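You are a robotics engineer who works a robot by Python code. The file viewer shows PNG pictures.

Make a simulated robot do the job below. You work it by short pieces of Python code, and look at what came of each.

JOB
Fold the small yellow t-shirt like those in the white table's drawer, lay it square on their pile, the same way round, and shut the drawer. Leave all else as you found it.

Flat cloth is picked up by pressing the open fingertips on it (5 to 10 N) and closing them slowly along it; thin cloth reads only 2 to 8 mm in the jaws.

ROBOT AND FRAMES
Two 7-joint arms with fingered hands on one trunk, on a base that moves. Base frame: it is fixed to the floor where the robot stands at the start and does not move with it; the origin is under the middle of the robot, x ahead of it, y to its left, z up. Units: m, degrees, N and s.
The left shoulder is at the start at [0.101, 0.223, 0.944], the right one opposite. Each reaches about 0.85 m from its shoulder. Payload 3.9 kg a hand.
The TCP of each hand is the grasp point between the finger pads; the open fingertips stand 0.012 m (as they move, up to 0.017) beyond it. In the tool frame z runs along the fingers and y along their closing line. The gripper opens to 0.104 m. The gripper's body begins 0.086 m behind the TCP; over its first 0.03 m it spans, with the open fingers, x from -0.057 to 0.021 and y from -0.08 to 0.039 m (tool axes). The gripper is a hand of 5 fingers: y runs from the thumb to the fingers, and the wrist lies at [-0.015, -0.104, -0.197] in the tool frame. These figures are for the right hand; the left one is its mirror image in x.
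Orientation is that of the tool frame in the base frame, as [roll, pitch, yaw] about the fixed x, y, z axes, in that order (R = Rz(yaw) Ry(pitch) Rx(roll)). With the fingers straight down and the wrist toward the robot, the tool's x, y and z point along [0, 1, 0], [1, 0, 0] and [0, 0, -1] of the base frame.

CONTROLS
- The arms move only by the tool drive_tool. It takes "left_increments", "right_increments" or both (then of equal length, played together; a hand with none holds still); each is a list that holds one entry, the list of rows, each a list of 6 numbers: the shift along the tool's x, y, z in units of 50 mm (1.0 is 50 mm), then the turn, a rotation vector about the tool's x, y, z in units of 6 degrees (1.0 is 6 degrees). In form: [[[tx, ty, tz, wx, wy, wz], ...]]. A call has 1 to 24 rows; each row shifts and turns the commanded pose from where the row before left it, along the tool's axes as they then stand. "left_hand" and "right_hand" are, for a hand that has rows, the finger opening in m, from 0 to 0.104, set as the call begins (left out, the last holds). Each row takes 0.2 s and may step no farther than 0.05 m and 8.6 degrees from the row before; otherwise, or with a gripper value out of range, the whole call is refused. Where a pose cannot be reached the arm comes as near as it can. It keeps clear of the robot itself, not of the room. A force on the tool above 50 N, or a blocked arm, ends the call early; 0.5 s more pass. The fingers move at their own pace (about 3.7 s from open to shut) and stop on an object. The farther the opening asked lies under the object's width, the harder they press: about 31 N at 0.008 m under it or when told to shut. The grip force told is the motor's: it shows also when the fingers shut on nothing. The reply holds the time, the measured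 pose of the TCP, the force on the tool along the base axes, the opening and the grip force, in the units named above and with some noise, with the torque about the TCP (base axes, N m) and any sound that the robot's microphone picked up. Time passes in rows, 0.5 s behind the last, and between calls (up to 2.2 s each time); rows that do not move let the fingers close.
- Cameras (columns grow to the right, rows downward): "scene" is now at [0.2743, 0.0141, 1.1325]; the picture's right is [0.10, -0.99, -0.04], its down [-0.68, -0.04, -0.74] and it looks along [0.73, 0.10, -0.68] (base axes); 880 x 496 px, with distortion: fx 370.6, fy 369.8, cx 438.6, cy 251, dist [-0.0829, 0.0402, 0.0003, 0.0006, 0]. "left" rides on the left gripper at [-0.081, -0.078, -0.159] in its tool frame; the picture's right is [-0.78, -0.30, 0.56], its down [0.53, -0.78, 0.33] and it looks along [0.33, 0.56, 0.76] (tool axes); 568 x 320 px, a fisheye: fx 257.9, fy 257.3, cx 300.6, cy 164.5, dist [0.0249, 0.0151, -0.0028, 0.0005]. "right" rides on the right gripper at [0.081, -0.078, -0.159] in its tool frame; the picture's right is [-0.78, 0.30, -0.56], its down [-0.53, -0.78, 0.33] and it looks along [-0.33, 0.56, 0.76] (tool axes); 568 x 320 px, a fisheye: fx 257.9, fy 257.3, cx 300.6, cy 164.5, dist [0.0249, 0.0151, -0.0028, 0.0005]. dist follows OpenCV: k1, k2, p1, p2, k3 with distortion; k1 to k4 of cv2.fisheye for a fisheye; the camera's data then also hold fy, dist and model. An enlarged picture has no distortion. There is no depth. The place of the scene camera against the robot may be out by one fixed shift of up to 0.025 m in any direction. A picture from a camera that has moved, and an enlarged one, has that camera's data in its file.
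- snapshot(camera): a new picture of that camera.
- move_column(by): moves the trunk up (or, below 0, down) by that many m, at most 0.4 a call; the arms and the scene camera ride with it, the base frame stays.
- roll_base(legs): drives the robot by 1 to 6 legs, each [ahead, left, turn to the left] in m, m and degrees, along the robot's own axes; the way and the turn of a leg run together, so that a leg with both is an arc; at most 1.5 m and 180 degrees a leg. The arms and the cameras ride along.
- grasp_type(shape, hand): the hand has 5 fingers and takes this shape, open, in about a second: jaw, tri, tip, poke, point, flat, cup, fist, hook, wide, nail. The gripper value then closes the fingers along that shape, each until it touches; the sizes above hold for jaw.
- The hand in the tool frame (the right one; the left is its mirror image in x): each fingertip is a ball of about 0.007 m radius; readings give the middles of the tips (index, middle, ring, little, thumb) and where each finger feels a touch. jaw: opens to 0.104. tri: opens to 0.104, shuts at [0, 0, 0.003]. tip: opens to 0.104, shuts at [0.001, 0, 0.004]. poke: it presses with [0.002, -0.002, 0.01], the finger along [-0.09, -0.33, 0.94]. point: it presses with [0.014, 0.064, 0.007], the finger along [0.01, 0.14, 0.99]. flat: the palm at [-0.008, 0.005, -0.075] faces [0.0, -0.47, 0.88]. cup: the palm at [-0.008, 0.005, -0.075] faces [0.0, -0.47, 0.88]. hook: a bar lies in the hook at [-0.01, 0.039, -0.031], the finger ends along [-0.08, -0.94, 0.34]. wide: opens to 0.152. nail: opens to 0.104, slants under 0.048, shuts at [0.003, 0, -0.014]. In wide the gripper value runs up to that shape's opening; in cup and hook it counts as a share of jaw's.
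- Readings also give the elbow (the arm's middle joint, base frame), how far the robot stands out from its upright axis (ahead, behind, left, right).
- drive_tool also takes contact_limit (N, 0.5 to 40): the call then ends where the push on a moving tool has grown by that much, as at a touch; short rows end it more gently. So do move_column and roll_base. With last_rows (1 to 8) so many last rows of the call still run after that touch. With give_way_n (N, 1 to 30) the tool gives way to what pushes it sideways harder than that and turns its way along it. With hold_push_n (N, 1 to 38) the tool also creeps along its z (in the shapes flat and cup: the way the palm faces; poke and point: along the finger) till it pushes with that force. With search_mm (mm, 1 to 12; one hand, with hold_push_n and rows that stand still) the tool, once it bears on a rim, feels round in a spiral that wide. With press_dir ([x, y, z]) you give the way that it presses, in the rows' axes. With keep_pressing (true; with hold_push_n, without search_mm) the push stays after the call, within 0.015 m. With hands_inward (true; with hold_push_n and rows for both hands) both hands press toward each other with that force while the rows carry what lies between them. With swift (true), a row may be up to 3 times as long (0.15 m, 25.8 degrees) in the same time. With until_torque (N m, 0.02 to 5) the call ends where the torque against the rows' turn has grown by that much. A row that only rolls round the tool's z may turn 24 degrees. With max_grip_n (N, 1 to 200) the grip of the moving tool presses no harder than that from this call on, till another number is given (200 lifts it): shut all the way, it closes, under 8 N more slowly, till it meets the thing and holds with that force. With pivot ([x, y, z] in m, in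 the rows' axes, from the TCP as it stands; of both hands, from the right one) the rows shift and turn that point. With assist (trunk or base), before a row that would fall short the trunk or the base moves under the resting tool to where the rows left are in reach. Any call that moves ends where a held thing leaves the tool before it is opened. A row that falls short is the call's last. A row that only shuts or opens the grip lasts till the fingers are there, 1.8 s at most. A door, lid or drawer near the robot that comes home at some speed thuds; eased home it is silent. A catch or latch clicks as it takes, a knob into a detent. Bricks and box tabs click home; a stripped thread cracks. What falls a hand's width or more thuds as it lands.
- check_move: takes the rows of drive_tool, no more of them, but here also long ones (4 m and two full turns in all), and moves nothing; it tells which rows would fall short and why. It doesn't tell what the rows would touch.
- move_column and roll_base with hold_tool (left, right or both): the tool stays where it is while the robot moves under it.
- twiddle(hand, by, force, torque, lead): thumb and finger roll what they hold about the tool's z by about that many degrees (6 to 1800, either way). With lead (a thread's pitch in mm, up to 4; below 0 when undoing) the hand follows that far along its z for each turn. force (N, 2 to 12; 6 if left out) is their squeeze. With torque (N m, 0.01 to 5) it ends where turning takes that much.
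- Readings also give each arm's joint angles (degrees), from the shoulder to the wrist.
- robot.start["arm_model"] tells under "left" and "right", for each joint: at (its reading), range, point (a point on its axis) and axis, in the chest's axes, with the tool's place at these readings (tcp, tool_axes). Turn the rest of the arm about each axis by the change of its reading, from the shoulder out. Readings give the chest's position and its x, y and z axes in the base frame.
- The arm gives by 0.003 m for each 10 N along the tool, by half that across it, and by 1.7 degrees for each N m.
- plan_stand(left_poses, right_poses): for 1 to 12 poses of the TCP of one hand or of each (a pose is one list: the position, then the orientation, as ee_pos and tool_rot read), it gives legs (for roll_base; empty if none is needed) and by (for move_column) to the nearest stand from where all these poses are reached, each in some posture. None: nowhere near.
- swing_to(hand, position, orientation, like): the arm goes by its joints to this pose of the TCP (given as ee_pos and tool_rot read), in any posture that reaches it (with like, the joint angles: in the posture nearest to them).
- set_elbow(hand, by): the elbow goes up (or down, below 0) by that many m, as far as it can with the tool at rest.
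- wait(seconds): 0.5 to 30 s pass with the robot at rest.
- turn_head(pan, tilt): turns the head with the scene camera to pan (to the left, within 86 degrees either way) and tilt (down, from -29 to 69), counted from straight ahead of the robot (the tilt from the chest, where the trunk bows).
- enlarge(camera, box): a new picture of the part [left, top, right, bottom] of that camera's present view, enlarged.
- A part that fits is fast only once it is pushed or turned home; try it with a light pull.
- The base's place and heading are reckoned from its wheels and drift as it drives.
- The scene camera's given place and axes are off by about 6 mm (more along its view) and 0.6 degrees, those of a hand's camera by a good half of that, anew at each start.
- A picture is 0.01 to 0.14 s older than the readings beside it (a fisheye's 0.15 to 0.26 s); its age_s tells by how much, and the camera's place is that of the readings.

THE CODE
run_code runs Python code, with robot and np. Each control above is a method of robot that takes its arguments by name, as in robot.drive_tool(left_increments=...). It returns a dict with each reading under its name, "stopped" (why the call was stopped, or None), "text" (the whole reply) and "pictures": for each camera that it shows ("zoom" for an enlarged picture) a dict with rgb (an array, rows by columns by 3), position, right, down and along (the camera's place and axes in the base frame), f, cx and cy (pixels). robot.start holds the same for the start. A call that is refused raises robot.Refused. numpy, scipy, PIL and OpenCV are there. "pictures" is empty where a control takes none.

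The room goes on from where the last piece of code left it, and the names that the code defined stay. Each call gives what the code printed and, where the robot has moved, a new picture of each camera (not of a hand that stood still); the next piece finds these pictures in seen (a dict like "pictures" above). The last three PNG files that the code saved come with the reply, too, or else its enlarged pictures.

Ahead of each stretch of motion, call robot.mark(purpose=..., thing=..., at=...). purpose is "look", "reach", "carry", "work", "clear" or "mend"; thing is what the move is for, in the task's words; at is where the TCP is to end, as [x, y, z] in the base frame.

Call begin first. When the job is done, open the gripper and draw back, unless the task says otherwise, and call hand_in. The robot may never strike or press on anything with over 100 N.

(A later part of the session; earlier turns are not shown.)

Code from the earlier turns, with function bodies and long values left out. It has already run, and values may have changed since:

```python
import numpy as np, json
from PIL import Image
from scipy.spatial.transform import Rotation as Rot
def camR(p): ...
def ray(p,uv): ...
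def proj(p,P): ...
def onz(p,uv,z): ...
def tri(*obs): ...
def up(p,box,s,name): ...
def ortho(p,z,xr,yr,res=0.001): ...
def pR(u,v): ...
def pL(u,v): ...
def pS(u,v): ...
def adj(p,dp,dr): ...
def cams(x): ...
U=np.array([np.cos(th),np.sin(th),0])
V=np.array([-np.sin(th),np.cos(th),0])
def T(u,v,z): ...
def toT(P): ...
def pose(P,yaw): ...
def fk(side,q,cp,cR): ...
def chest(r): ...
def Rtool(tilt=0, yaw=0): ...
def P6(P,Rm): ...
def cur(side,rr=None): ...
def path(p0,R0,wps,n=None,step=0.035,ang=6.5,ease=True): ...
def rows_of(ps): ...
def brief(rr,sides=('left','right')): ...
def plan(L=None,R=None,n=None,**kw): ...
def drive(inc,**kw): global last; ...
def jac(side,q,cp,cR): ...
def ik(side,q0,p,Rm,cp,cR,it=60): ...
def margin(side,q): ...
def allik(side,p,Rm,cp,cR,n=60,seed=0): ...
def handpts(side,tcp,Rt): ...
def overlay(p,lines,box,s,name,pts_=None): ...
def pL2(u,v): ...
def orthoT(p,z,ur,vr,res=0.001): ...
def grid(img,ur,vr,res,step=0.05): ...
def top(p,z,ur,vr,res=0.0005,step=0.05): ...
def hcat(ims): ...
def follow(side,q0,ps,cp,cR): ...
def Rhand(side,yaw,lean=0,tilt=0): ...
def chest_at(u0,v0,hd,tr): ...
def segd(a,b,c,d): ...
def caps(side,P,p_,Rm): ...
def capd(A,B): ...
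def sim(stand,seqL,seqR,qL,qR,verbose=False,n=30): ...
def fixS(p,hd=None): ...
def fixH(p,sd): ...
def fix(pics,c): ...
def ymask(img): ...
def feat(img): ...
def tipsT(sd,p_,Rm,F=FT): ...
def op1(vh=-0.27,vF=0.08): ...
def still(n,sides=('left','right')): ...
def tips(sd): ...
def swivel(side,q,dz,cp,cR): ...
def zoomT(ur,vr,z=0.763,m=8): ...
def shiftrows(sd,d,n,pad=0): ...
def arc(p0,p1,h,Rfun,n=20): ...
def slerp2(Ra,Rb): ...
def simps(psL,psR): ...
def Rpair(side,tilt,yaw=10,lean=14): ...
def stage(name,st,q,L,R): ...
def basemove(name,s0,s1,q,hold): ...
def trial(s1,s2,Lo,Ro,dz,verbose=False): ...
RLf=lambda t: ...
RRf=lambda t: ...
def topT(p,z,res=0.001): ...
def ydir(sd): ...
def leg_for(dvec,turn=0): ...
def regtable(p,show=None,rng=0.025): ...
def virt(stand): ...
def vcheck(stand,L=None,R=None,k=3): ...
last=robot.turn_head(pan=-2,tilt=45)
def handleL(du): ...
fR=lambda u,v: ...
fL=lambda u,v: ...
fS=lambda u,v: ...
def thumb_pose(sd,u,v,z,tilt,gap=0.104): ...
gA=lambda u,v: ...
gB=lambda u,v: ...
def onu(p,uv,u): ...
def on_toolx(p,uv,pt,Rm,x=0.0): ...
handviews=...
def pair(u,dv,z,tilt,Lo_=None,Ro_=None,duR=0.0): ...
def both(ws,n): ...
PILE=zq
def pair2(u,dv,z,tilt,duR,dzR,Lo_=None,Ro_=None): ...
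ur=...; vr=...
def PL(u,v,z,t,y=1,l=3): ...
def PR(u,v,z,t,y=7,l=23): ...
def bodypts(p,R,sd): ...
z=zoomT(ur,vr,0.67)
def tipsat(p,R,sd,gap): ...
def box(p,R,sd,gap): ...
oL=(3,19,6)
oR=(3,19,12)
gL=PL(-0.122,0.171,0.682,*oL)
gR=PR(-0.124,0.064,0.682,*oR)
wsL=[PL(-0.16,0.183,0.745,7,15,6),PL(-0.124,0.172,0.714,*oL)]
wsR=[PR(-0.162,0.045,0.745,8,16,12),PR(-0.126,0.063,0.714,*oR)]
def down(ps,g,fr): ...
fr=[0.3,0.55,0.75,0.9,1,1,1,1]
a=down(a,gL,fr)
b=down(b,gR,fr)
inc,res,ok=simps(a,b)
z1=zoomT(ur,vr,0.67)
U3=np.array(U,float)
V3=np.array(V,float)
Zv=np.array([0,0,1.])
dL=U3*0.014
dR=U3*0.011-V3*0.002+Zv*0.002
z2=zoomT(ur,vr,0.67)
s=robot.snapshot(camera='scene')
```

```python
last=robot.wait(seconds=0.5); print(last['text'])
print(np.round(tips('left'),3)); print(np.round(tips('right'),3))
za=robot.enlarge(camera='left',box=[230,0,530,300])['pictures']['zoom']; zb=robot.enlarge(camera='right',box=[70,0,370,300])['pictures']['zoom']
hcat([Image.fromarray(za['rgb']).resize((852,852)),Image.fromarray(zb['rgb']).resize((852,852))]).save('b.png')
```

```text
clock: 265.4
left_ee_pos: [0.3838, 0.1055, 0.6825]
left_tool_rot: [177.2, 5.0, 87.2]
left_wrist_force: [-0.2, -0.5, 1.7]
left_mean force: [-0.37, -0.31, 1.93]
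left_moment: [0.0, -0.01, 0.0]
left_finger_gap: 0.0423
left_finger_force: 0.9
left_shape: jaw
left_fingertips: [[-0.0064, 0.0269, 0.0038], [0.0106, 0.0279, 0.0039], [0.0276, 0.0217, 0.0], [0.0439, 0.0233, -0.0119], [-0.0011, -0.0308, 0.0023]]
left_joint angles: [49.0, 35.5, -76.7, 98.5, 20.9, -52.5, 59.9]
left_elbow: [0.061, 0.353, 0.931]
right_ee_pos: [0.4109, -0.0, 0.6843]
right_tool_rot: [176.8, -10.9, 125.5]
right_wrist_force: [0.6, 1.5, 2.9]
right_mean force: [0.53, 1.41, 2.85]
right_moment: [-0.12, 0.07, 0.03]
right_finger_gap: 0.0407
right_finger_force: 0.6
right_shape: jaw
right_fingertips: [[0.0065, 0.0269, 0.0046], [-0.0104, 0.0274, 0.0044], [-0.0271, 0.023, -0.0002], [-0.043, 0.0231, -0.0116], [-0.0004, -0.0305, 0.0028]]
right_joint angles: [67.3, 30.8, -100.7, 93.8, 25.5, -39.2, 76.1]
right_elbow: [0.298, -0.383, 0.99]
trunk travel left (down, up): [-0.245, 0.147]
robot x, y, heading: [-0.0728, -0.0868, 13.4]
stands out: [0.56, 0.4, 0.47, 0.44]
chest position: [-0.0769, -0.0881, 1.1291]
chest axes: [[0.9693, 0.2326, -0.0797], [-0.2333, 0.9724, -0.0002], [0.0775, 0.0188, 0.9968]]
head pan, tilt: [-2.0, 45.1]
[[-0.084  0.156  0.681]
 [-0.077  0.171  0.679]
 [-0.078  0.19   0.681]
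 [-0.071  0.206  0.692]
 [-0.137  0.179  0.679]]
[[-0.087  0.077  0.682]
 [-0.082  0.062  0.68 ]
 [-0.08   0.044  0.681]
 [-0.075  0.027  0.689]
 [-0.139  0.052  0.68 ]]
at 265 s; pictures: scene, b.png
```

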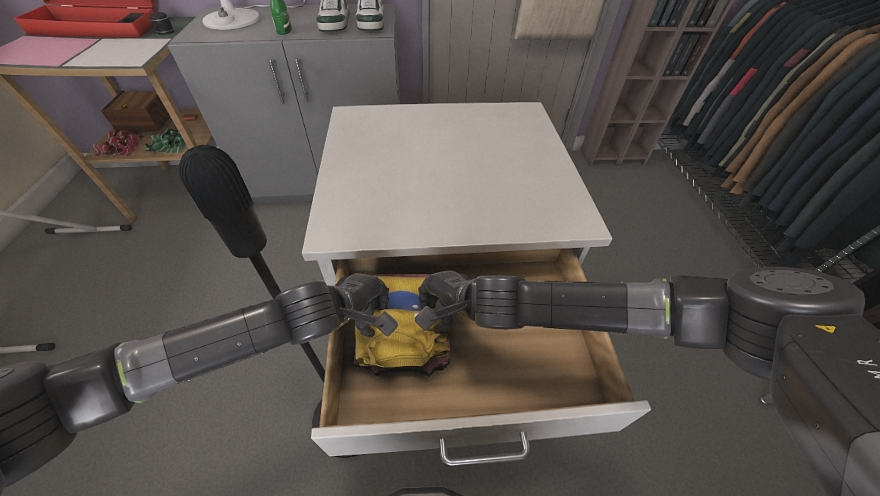

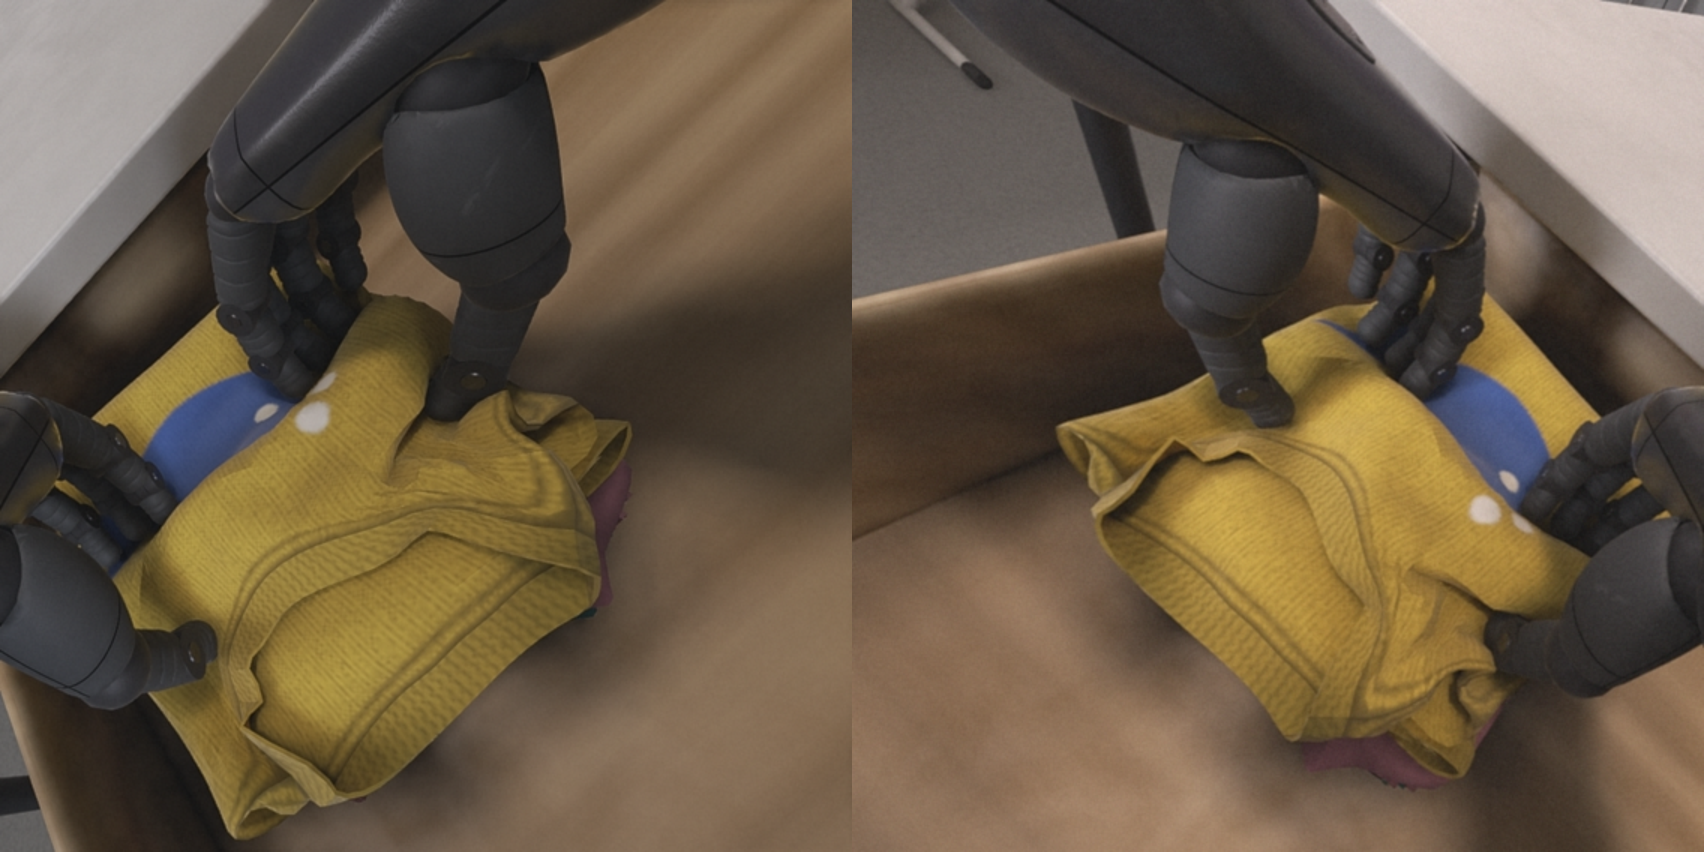

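```python
pL,RL=cur('left'); pR,RR=cur('right')
def stroke(sd,du,dzs,t_end):
    p,R=cur(sd); o=oL if sd=='left' else oR; ps=[(p,R)]
    for f,g in zip([0.2,0.4,0.6,0.8,0.95,1,1],[0.5,0.9,1,1,1,1,1]):
        ps.append((p+U3*du*f+Zv*dzs*g,Rot.from_rotvec(-V3*np.radians((t_end-3)*g)).as_matrix()@R))
    return ps
a=stroke('left',0.013,-0.003,-1.5); b=stroke('right',0.008,-0.003,-2.5)
for ps,sd in ((a,'left'),(b,'right')):
    print(tipsat(*ps[-1],sd,0.076).round(3), box(*ps[-1],sd,0.076).max(0).round(3))
a2=path(*a[-1],[PL(-0.097,0.171,0.70,1,19,6),PL(-0.125,0.178,0.735,8,17,6)],n=5,ease=False)
b2=path(*b[-1],[PR(-0.105,0.062,0.702,0,19,12),PR(-0.13,0.045,0.737,8,17,12)],n=5,ease=False)
inc,res,ok=simps(a+a2[1:],b+b2[1:])
print([round(float(box(*q,'left',0.076).max(0)[0]),3) for q in a2])
if ok:
    robot.mark(purpose='mend',thing='yellow t-shirt (stroke the ruck out and square it on the pile)',at=[float(x) for x in b2[-1][0]])
    drive(inc,left_hand=0.076,right_hand=0.076)
z3=zoomT(ur,vr,0.67)
Image.fromarray(z3['rgb']).save('a.png')
hcat([top(fixS(z3),0.675,ur,vr),top(fixS(z),0.675,ur,vr)]).save('c.png')
za=robot.enlarge(camera='left',box=[230,20,530,320])['pictures']['zoom']; zb=robot.enlarge(camera='right',box=[70,20,370,320])['pictures']['zoom']
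hcat([Image.fromarray(za['rgb']).resize((852,852)),Image.fromarray(zb['rgb']).resize((852,852))]).save('b.png')
```

```text
[[-0.054  0.15   0.676]
 [-0.049  0.166  0.673]
 [-0.042  0.182  0.675]
 [-0.038  0.199  0.691]
 [-0.138  0.185  0.678]] [-0.01   0.253  0.763]
[[-0.062  0.083  0.678]
 [-0.057  0.067  0.673]
 [-0.051  0.051  0.674]
 [-0.046  0.033  0.687]
 [-0.147  0.048  0.681]] [-0.015  0.099  0.767]
err [0.0001 0.0001] min margins L,R, arm-arm, post [32.9711 36.5911  0.0049  0.0377] end q [ 49.  40. -75. 111.  15. -60.  65.] [ 69.  38. -99. 107.  19. -47.  81.] elbowL [-0.3585  0.5204  0.9421]
every row is in reach
[-0.01, -0.013, -0.018, -0.025, -0.036, -0.049]
t 268.3 stopped None base [-0.0729, -0.0868, 13.4] chest [-0.0771, -0.0885, 1.1293]
  left T [-0.1249  0.1788  0.7346] rot [172.3, 3.8, 88.3] F [-0.1, -0.3, -0.3] gap 0.0734 gf 0.0 elbowT [-0.3581  0.5222  0.944 ] q [49.0, 40.4, -75.3, 111.4, 15.0, -59.6, 65.3]
  right T [-0.1308  0.0444  0.7366] rot [172.4, -9.8, 124.6] F [0.9, 0.4, 0.3] gap 0.0775 gf 0.0 elbowT [-0.3424 -0.3092  1.007 ] q [68.9, 38.1, -98.8, 107.8, 19.1, -46.8, 81.0]
  | left joints allow a turn about the tool's z of: [50.0, -120.0]
  | right joints allow a turn about the tool's z of: [130.0, -340.0]
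at 268 s; pictures: scene, right, left, a.png, c.png, b.png
```

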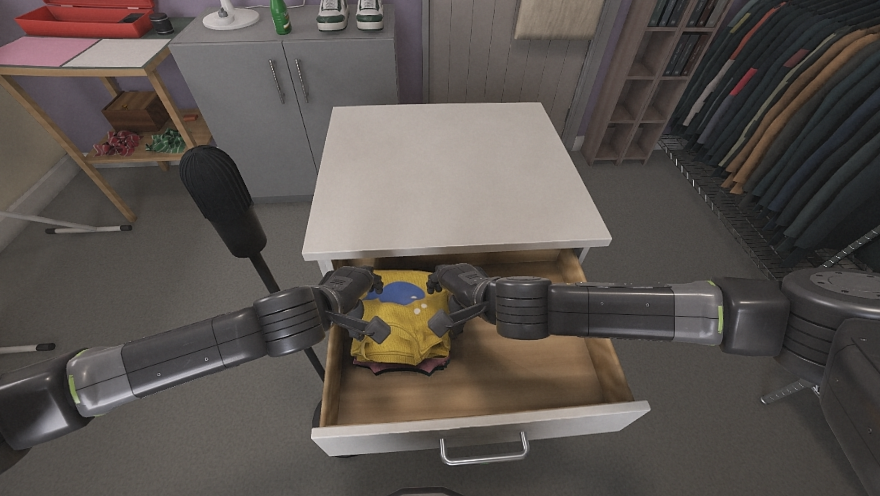

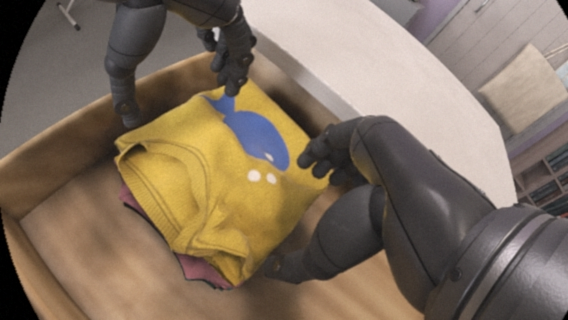

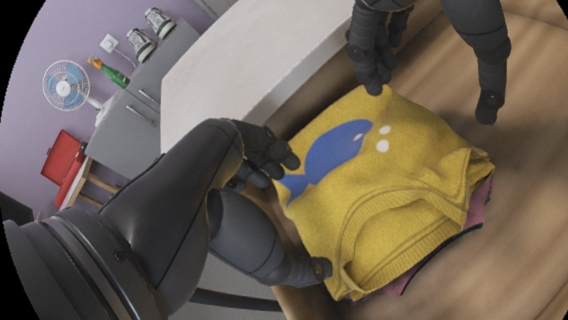

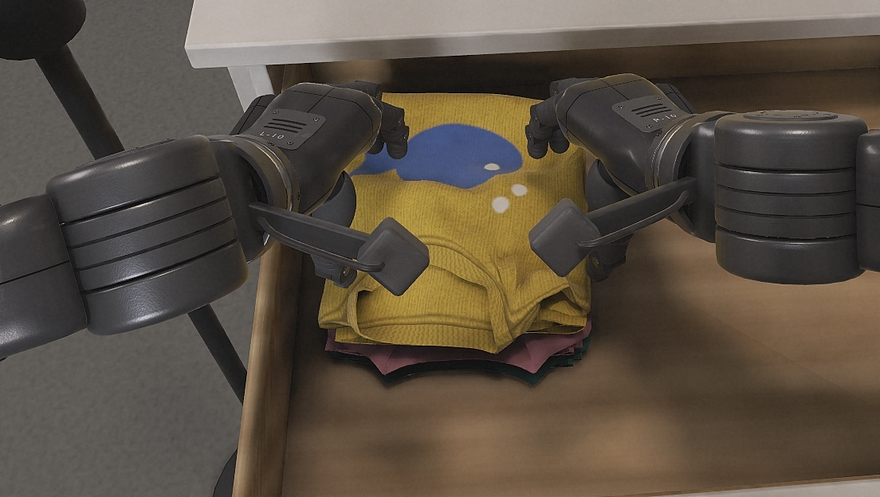

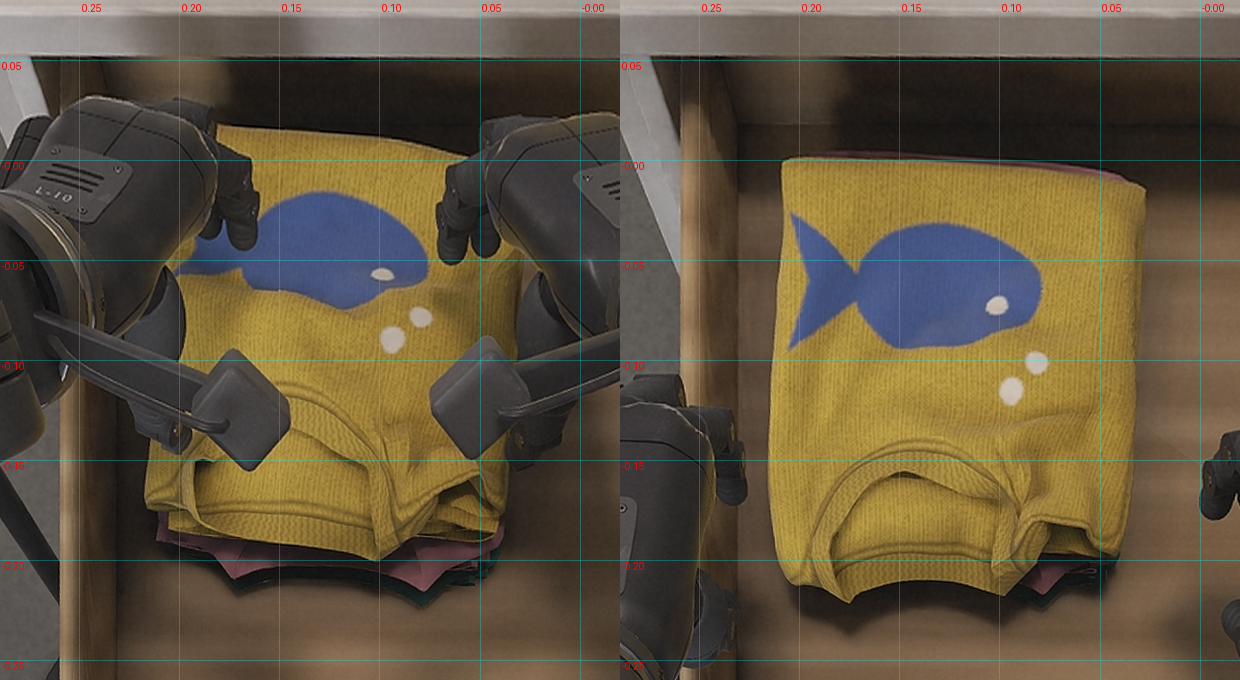

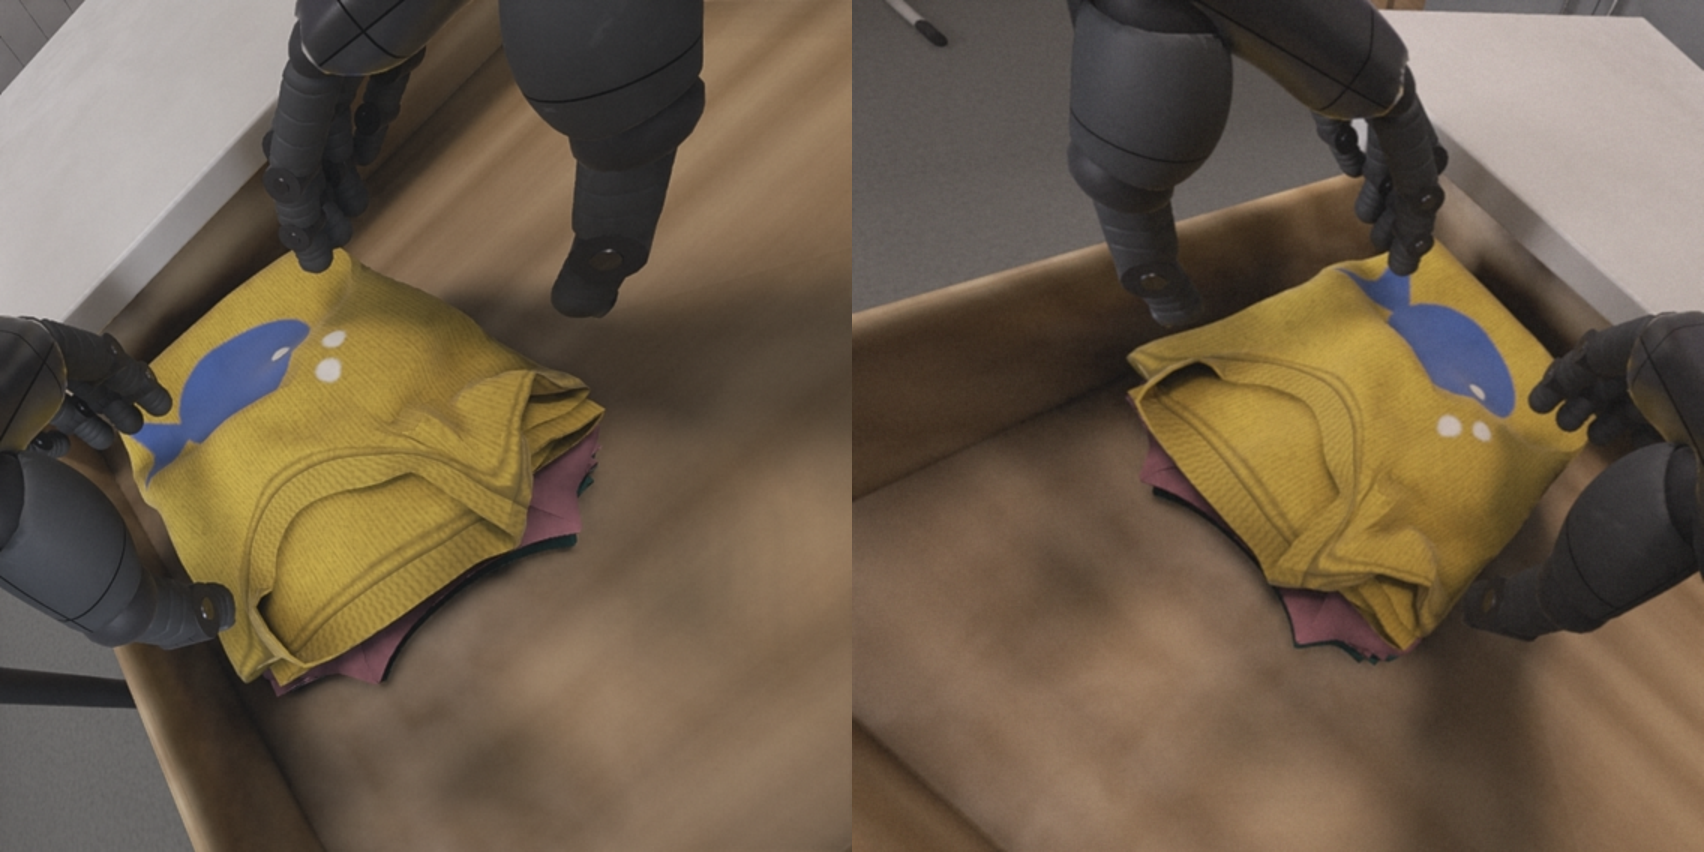

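```python
zs=robot.enlarge(camera='scene',box=[335,255,470,390])['pictures']['zoom']
Image.fromarray(zs['rgb']).save('c.png')
za=robot.enlarge(camera='left',box=[265,80,505,320])['pictures']['zoom']; zb=robot.enlarge(camera='right',box=[105,65,345,305])['pictures']['zoom']
Image.fromarray(za['rgb']).resize((1136,1136),Image.LANCZOS).save('a.png'); Image.fromarray(zb['rgb']).resize((1136,1136),Image.LANCZOS).save('b.png')
print(za['rgb'].shape)
```

```text
(568, 568, 3)
at 268 s; pictures: c.png, a.png, b.png
```

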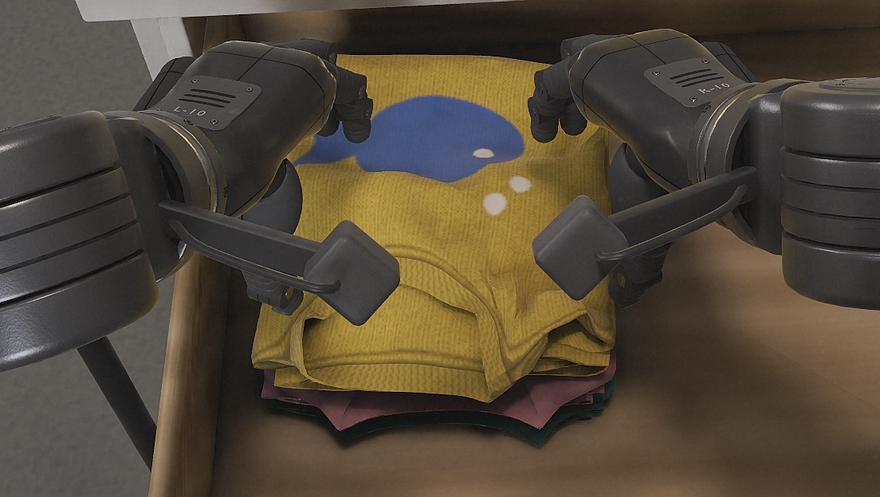

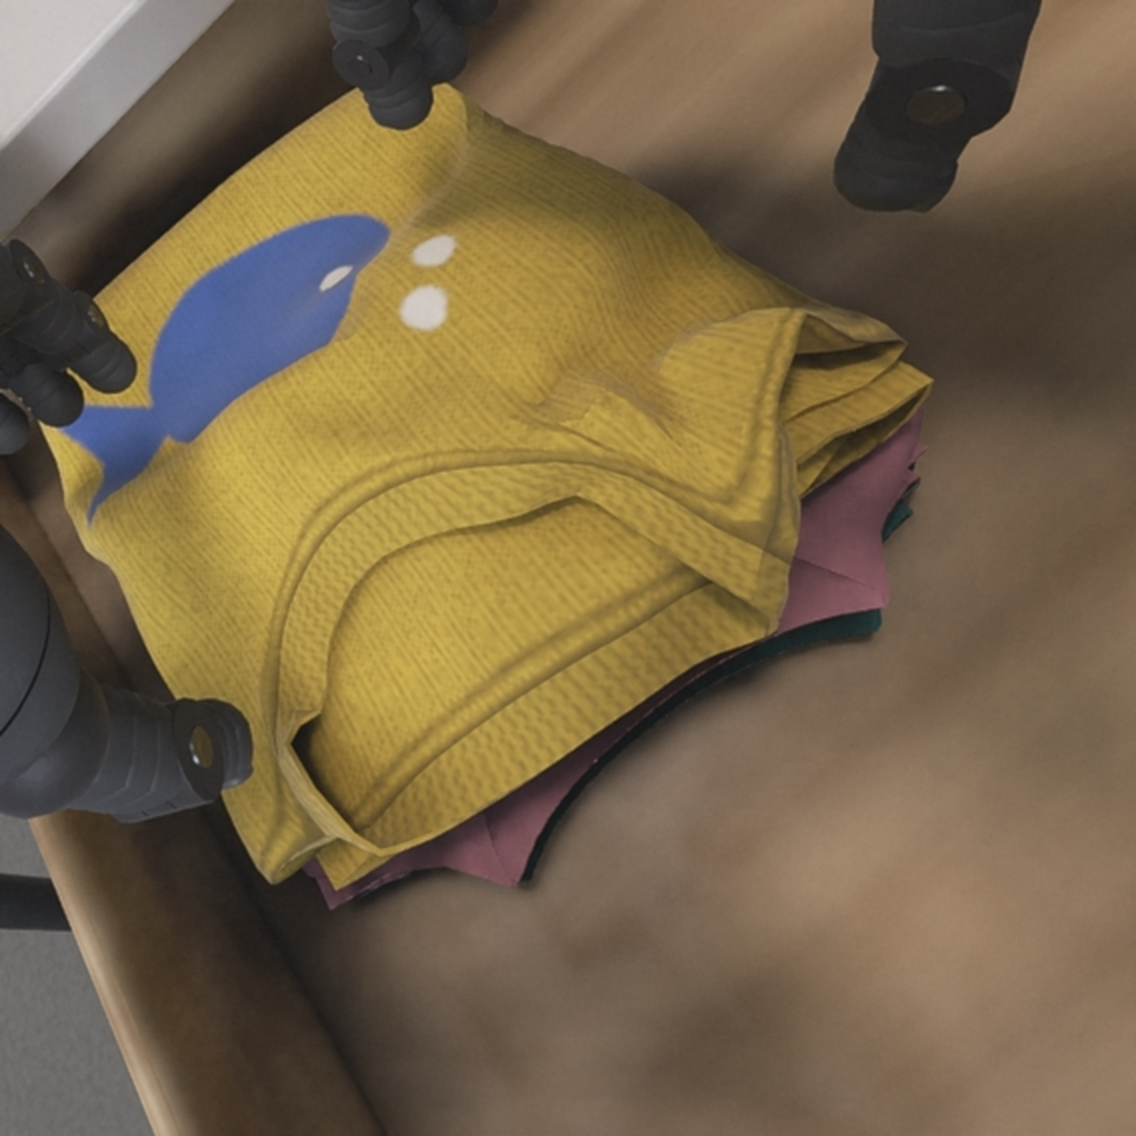

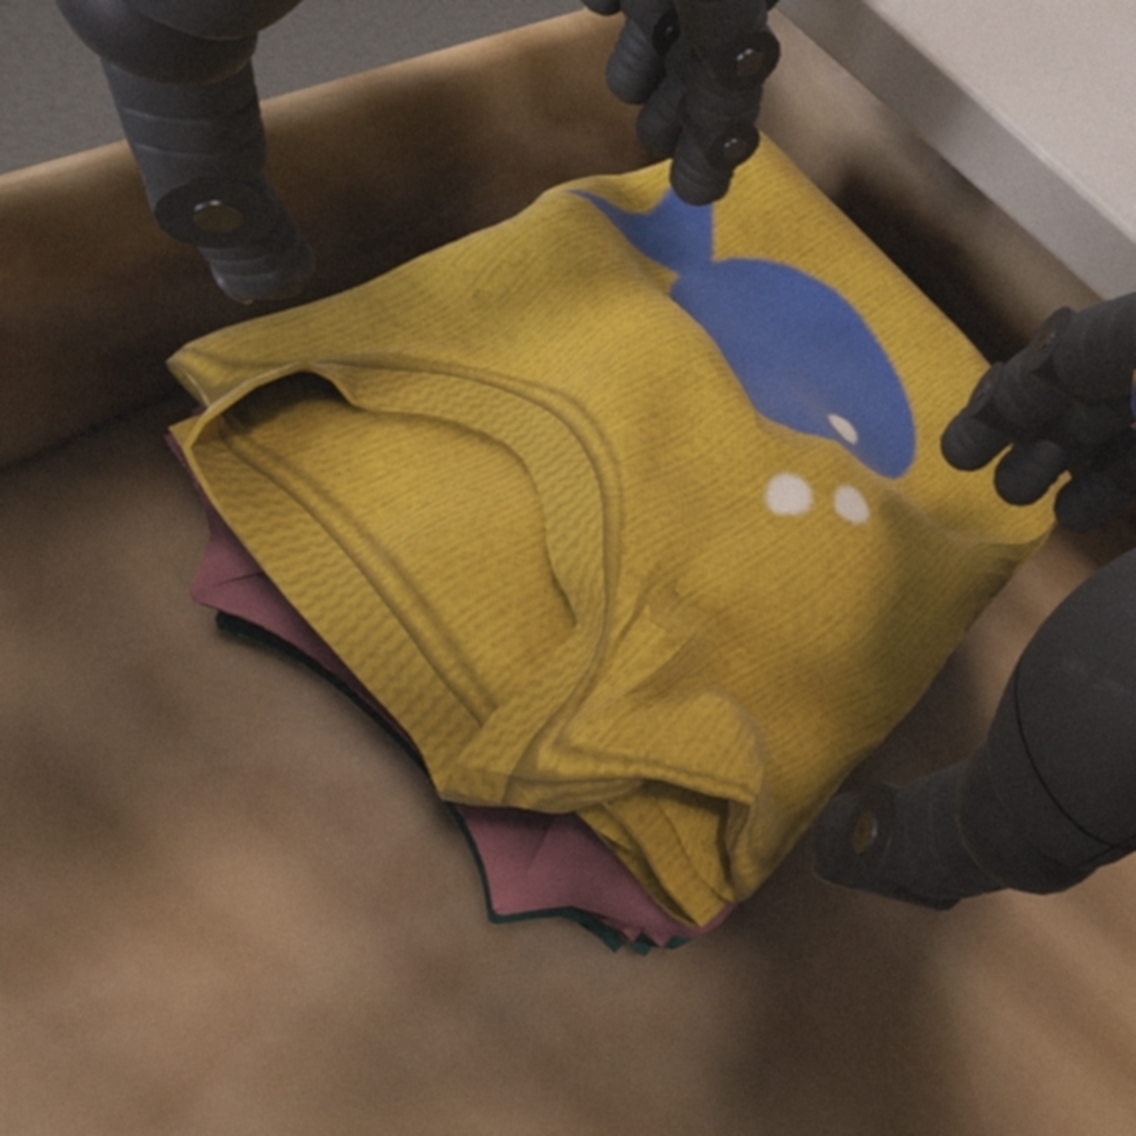

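```python
A,B,C=fixH(za,'left'),fixH(zb,'right'),fixS(zs)
h=lambda p:(p[0]/2,p[1]/2)
pts={'bubble1':((424,307),(788,494),(494,204)),'bubble2':((434,250),(851,504),(519,184)),'eye':((336,278),(843,429),(483,153)),
'tailbot':((88,526),(566,190),None),'waist':((150,405),(713,260),None),
'collarL':((385,852),(190,452),(306,376)),'collarR':((775,633),(443,798),(487,402)),
'nearL':((273,884),(167,360),(251,364)),'hemL':((337,888),(169,428),(275,386)),'hemR':((932,381),(705,926),(608,371)),'nearR':((905,344),(737,900),(614,345)),
'pleat':((803,311),(757,800),(587,311)),'pinktipR':((888,603),(495,913),(540,429)),'pinktipL':((517,884),(191,597),(339,430))}
for k,(a_,b_,c_) in pts.items():
    ob=[(A,h(a_)),(B,h(b_))]+([(C,c_)] if c_ else [])
    X,e=tri(*ob); print(k,toT(X).round(3),e.round(4))
# dense height map by plane sweep between the two hand cameras
import cv2
ur2,vr2=(-0.22,0.03),(0.01,0.23)
zz=np.arange(0.64,0.725,0.002); cs=[]
def nrm(im):
    g=cv2.cvtColor(np.asarray(im).astype(np.uint8),cv2.COLOR_RGB2GRAY).astype(np.float32); g=cv2.GaussianBlur(g,(0,0),1)-cv2.GaussianBlur(g,(0,0),8); return g
for zv in zz:
    a_=nrm(orthoT(A,zv,ur2,vr2,0.0005)); b_=nrm(orthoT(B,zv,ur2,vr2,0.0005))
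    G=lambda x:cv2.GaussianBlur(x,(0,0),10)
    cs.append(G(a_*b_)/np.sqrt(G(a_*a_)*G(b_*b_)+1e-3))
cs=np.array(cs); H=zz[cs.argmax(0)]; Q=cs.max(0)
np.set_printoptions(linewidth=200)
print('v:',np.round(vr2[1]-np.arange(40,440,40)*0.0005,3))
for r in range(40,480,20):
    print(round(ur2[1]-r*0.0005,3),' '.join(('%.3f'%H[r,c] if Q[r,c]>0.5 else '  -  ') for c in range(40,440,40)))
```

```text
bubble1 [-0.099  0.093  0.688] [0.0005 0.0011 0.0014]
bubble2 [-0.088  0.079  0.688] [0.0006 0.0012 0.0017]
eye [-0.056  0.098  0.671] [0.0007 0.0007 0.0012]
tailbot [-0.067  0.207  0.683] [0.0002 0.0002]
waist [-0.038  0.169  0.67 ] [0. 0.]
collarL [-0.188  0.188  0.685] [0.0012 0.0019 0.0024]
collarR [-0.203  0.101  0.674] [0.0012 0.0029 0.0027]
nearL [-0.174  0.217  0.674] [0.0013 0.0013 0.0022]
hemL [-0.182  0.207  0.666] [0.0011 0.0016 0.0016]
hemR [-0.189  0.041  0.672] [0.0007 0.0022 0.0016]
nearR [-0.181  0.039  0.68 ] [0.0019 0.0025 0.0031]
pleat [-0.169  0.05   0.695] [0.0011 0.0022 0.0024]
pinktipR [-0.208  0.077  0.651] [0.0015 0.0023 0.0018]
pinktipL [-0.202  0.176  0.653] [0.001  0.0019 0.0019]
v: [0.21 0.19 0.17 0.15 0.13 0.11 0.09 0.07 0.05 0.03]
0.01   -     -     -   0.680 0.680 0.680 0.680 0.724   -   0.698
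0.0   -     -     -   0.686 0.682 0.682 0.682   -     -   0.696
-0.01   -     -     -   0.670 0.674 0.688 0.686   -     -     -  
-0.02   -     -     -   0.674 0.678 0.674 0.674   -     -     -  
-0.03 0.678 0.650 0.670 0.676 0.680 0.676 0.674   -     -     -  
-0.04 0.676 0.674 0.672 0.678 0.688 0.680 0.674   -   0.686 0.674
-0.05 0.678 0.674 0.670 0.672 0.698 0.674 0.676 0.670 0.686 0.672
-0.06 0.680 0.676 0.672 0.680 0.680 0.676 0.676 0.672 0.674 0.670
-0.07 0.678 0.684 0.674 0.686 0.688 0.678 0.678 0.680 0.678 0.670
-0.08 0.680 0.686 0.686 0.688 0.690 0.682 0.684 0.686   -   0.672
-0.09 0.678 0.684 0.688 0.690 0.690 0.684 0.690 0.688 0.684   -  
-0.1 0.674 0.676 0.682 0.706 0.686 0.688 0.688 0.688 0.686   -  
-0.11 0.672 0.670 0.668 0.686 0.686 0.684 0.686 0.688 0.686 0.670
-0.12 0.670 0.670 0.668 0.684 0.690   -     -     -   0.686 0.670
-0.13   -   0.670 0.664 0.680 0.692   -   0.686   -   0.668 0.666
-0.14   -   0.670 0.668 0.678 0.692 0.694 0.690   -   0.676 0.666
-0.15   -   0.674 0.670 0.676 0.686 0.694 0.690 0.680   -     -  
-0.16 0.674 0.682 0.670   -   0.688 0.690 0.690 0.682   -     -  
-0.17 0.674 0.684 0.678 0.690 0.680 0.686 0.686 0.682 0.678 0.674
-0.18 0.658 0.682 0.678 0.700 0.694 0.686 0.684 0.684 0.678 0.714
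-0.19 0.660 0.682 0.688 0.696 0.692 0.684   -     -   0.682 0.664
-0.2   -   0.682 0.692 0.698 0.698 0.672   -     -     -     -
at 268 s; pictures: none, as the robot has not moved
```

```python
wsR=[(T(-0.20,-0.03,0.79),Rpair('right',20,14,8)),(T(-0.31,-0.105,0.80),Rtool(42,10)),(T(-0.368,-0.115,0.755),Rtool(53,6)),(T(-0.368,-0.112,0.70),Rtool(58,3)),(T(-0.352,-0.11,0.688),Rtool(58,3))]
wsL=[PL(-0.19,0.20,0.785,16,12,5),PL(-0.27,0.27,0.82,28,8,3),PL(-0.32,0.35,0.83,38,5,0)]
b=path(*cur('right'),wsR,n=20); a=path(*cur('left'),wsL,n=15); a=a+[a[-1]]*5
inc,res,ok=simps(a,b)
print(res.round(3))
def clr(p,R,sd,gap):
    B=np.vstack([bodypts(p,R,sd),tipsat(p,R,sd,gap),box(p,R,sd,gap)])
    du=np.maximum(0,np.maximum(B[:,0]+0.305,-0.326-B[:,0])); dz=np.maximum(0,B[:,2]-0.733); dv=np.maximum(0,np.abs(B[:,1])-0.28)
    return np.sqrt(du**2+dz**2+dv**2).min()
for i,(l_,r_) in enumerate(zip(a,b)):
    print(toT(r_[0]).round(3),round(clr(*r_,'right',max(0,0.076-0.0056*max(0,i-1))),3),toT(l_[0]).round(3),round(clr(*l_,'left',0.076),3))
push=path(*b[-1],[(T(-0.005,-0.11,0.688),Rtool(58,3))],n=14)
print(robot.check_move(right_increments=[rows_of(b[::2]+push[2::2])])['text'])
# where is the panel now
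p=fixS(robot.snapshot(camera='scene')['pictures']['scene'])
print(toT(onz(p,(312,435),0.733)),toT(onz(p,(650,407),0.733)),toT(onz(p,(526,456),0.672)),toT(onz(p,(445,462),0.672)))
```

```text
err [0.0579 0.    ] min margins L,R, arm-arm, post [0.     3.9419 0.0267 0.0631] end q [ 13.  79. -90. 144. -68. -81. 106.] [  19.   51. -109.  103.  -90.  -98.  129.] elbowL [-0.5289  0.651   1.0478]
left hand would fall short: row 8, 9, 10, 11, 12, 13, 14, 15 (row 8: joint 4 at its end (1 is at the shoulder); short by 0.006 m and 1.0 degrees; the last pose is in reach with the trunk moved by 0.05 m; with assist the robot looks for a place from which the rows are in reach)
[[ 0.     0.    33.091 36.63   0.027  0.063]
 [ 0.     0.    29.049 32.788  0.036  0.066]
 [ 0.     0.    24.985 28.951  0.046  0.069]
 [ 0.     0.    20.78  25.062  0.056  0.07 ]
 [ 0.     0.    16.428 21.117  0.067  0.073]
 [ 0.     0.    12.052 17.186  0.079  0.08 ]
 [ 0.     0.     7.612 13.439  0.097  0.089]
 [ 0.     0.     3.293 10.094  0.12   0.098]
 [ 0.004  0.     0.     7.154  0.148  0.108]
 [ 0.031  0.     0.     4.99   0.177  0.121]
 [ 0.047  0.     0.     3.942  0.204  0.134]
 [ 0.056  0.     0.     4.119  0.228  0.146]
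 [ 0.058  0.     0.     5.372  0.249  0.157]
 [ 0.055  0.     0.     8.152  0.267  0.168]
 [ 0.048  0.     0.    13.19   0.285  0.177]
 [ 0.039  0.     0.    19.036  0.302  0.187]
 [ 0.039  0.     0.    21.253  0.307  0.187]
 [ 0.039  0.     0.    18.78   0.313  0.187]
 [ 0.039  0.     0.    16.646  0.319  0.187]
 [ 0.039  0.     0.    15.532  0.322  0.187]
 [ 0.039  0.     0.    16.928  0.322  0.187]]
[-0.131  0.044  0.737] 0.112 [-0.125  0.179  0.735] 0.115
[-0.139  0.034  0.746] 0.106 [-0.136  0.182  0.745] 0.107
[-0.147  0.024  0.756] 0.1 [-0.148  0.186  0.755] 0.098
[-0.156  0.013  0.765] 0.095 [-0.161  0.19   0.766] 0.091
[-0.167  0.002  0.774] 0.09 [-0.175  0.195  0.776] 0.084
[-0.179 -0.011  0.782] 0.084 [-0.192  0.201  0.786] 0.079
[-0.193 -0.023  0.788] 0.078 [-0.209  0.21   0.795] 0.07
[-0.208 -0.037  0.791] 0.071 [-0.227  0.224  0.804] 0.064
[-0.226 -0.053  0.794] 0.064 [-0.244  0.241  0.811] 0.061
[-0.247 -0.069  0.797] 0.059 [-0.26   0.259  0.817] 0.062
[-0.268 -0.084  0.798] 0.056 [-0.275  0.276  0.821] 0.064
[-0.29  -0.096  0.8  ] 0.053 [-0.287  0.292  0.824] 0.068
[-0.31  -0.105  0.8  ] 0.055 [-0.297  0.307  0.827] 0.075
[-0.332 -0.11   0.793] 0.051 [-0.306  0.322  0.828] 0.084
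[-0.353 -0.113  0.779] 0.048 [-0.313  0.336  0.83 ] 0.094
[-0.366 -0.115  0.762] 0.045 [-0.32  0.35  0.83] 0.104
[-0.368 -0.115  0.745] 0.037 [-0.32  0.35  0.83] 0.104
[-0.368 -0.114  0.726] 0.034 [-0.32  0.35  0.83] 0.104
[-0.368 -0.113  0.709] 0.034 [-0.32  0.35  0.83] 0.104
[-0.366 -0.112  0.696] 0.033 [-0.32  0.35  0.83] 0.104
[-0.352 -0.11   0.688] 0.018 [-0.32  0.35  0.83] 0.104
every row is in reach
right fingertips at the last pose, as now bent (base frame): [[0.584, -0.121, 0.726], [0.59, -0.137, 0.726], [0.592, -0.153, 0.728], [0.587, -0.171, 0.737], [0.54, -0.143, 0.649]]
[-0.3214  0.254   0.733 ] [-0.3234 -0.2535  0.733 ] [-0.3615 -0.0618  0.672 ] [-0.3591  0.0641  0.672 ]
at 268 s; pictures: scene
```

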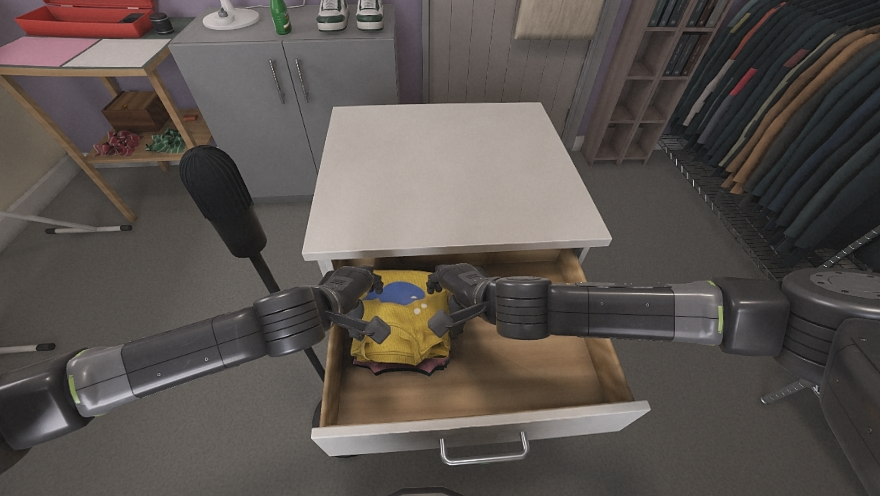

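```python
wsL=[PL(-0.18,0.20,0.775,18,12,5),PL(-0.235,0.27,0.78,30,8,3),PL(-0.275,0.355,0.765,42,5,0)]
a=path(*cur('left'),wsL,n=15); a=a+[a[-1]]*5
inc,res,ok=simps(a,b)
print(res[:,[2,3,5]].round(3).T)
def clrw(p,R,sd,gap):
    B=np.vstack([bodypts(p,R,sd),tipsat(p,R,sd,gap),box(p,R,sd,gap)])
    du=np.maximum(0,-0.326-B[:,0]); dz=np.maximum(0,B[:,2]-0.72); dv=np.maximum(0,np.abs(B[:,1]-0.248)-0.008)
    return np.sqrt(du**2+dz**2+dv**2).min()
cl=[(round(clr(*l_,'left',0.076),3),round(clrw(*l_,'left',0.076),3)) for l_ in a]; print(cl)
if ok and res[:,2].min()>3 and np.min(cl)>0.012:
    robot.mark(purpose='reach',thing="the white table's drawer (to shut it)",at=[float(x) for x in b[-1][0]])
    drive(inc,right_hand=0.0)
    z4=zoomT(ur,vr,0.67)
    Image.fromarray(z4['rgb']).save('a.png')
    hcat([top(fixS(z4),0.677,ur,vr),top(fixS(PILE),0.656,ur,vr)]).save('c.png')
```

```text
err [0. 0.] min margins L,R, arm-arm, post [6.2014 3.9419 0.0267 0.0631] end q [ 13.  71. -84. 131. -68. -76. 113.] [  19.   51. -109.  103.  -90.  -98.  129.] elbowL [-0.5205  0.6347  1.0012]
every row is in reach
[[33.091 29.111 25.179 21.271 17.544 14.372 11.528  9.055  7.273  6.346  6.201  6.779  7.86   9.251 10.833 12.582 12.582 12.582 12.582 12.582 12.582]
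 [36.63  32.788 28.951 25.062 21.117 17.186 13.439 10.094  7.154  4.99   3.942  4.119  5.372  8.152 13.19  19.036 21.253 18.78  16.646 15.532 16.928]
 [ 0.063  0.066  0.068  0.07   0.072  0.078  0.083  0.087  0.093  0.101  0.11   0.12   0.129  0.138  0.146  0.155  0.155  0.155  0.155  0.155  0.155]]
[(np.float64(0.115), np.float64(0.032)), (np.float64(0.107), np.float64(0.041)), (np.float64(0.099), np.float64(0.049)), (np.float64(0.092), np.float64(0.05)), (np.float64(0.084), np.float64(0.051)), (np.float64(0.073), np.float64(0.048)), (np.float64(0.063), np.float64(0.043)), (np.float64(0.054), np.float64(0.038)), (np.float64(0.048), np.float64(0.037)), (np.float64(0.039), np.float64(0.04)), (np.float64(0.033), np.float64(0.048)), (np.float64(0.035), np.float64(0.056)), (np.float64(0.035), np.float64(0.061)), (np.float64(0.041), np.float64(0.068)), (np.float64(0.05), np.float64(0.076)), (np.float64(0.06), np.float64(0.086)), (np.float64(0.06), np.float64(0.086)), (np.float64(0.06), np.float64(0.086)), (np.float64(0.06), np.float64(0.086)), (np.float64(0.06), np.float64(0.086)), (np.float64(0.06), np.float64(0.086))]
t 272.8 stopped None base [-0.0728, -0.0868, 13.4] chest [-0.0794, -0.0887, 1.1296]
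  left T [-0.277   0.3545  0.7659] rot [138.0, -3.3, 102.5] F [0.3, -1.0, -0.3] gap 0.0736 gf 0.0 elbowT [-0.5191  0.6346  1.001 ] q [13.3, 70.5, -84.7, 131.7, -68.8, -76.6, 112.6]
  right T [-0.3519 -0.1104  0.6884] rot [121.6, 0.2, 109.4] F [3.1, -1.0, -0.3] gap 0.0 gf 3.3 elbowT [-0.5339 -0.3556  0.911 ] q [20.1, 50.6, -110.1, 102.9, -90.0, -98.7, 128.9]
  | left joints allow a turn about the tool's z of: [80.0, -150.0]
  | right joints allow a turn about the tool's z of: [190.0, -110.0]
at 273 s; pictures: scene, right, left, a.png, c.png
```

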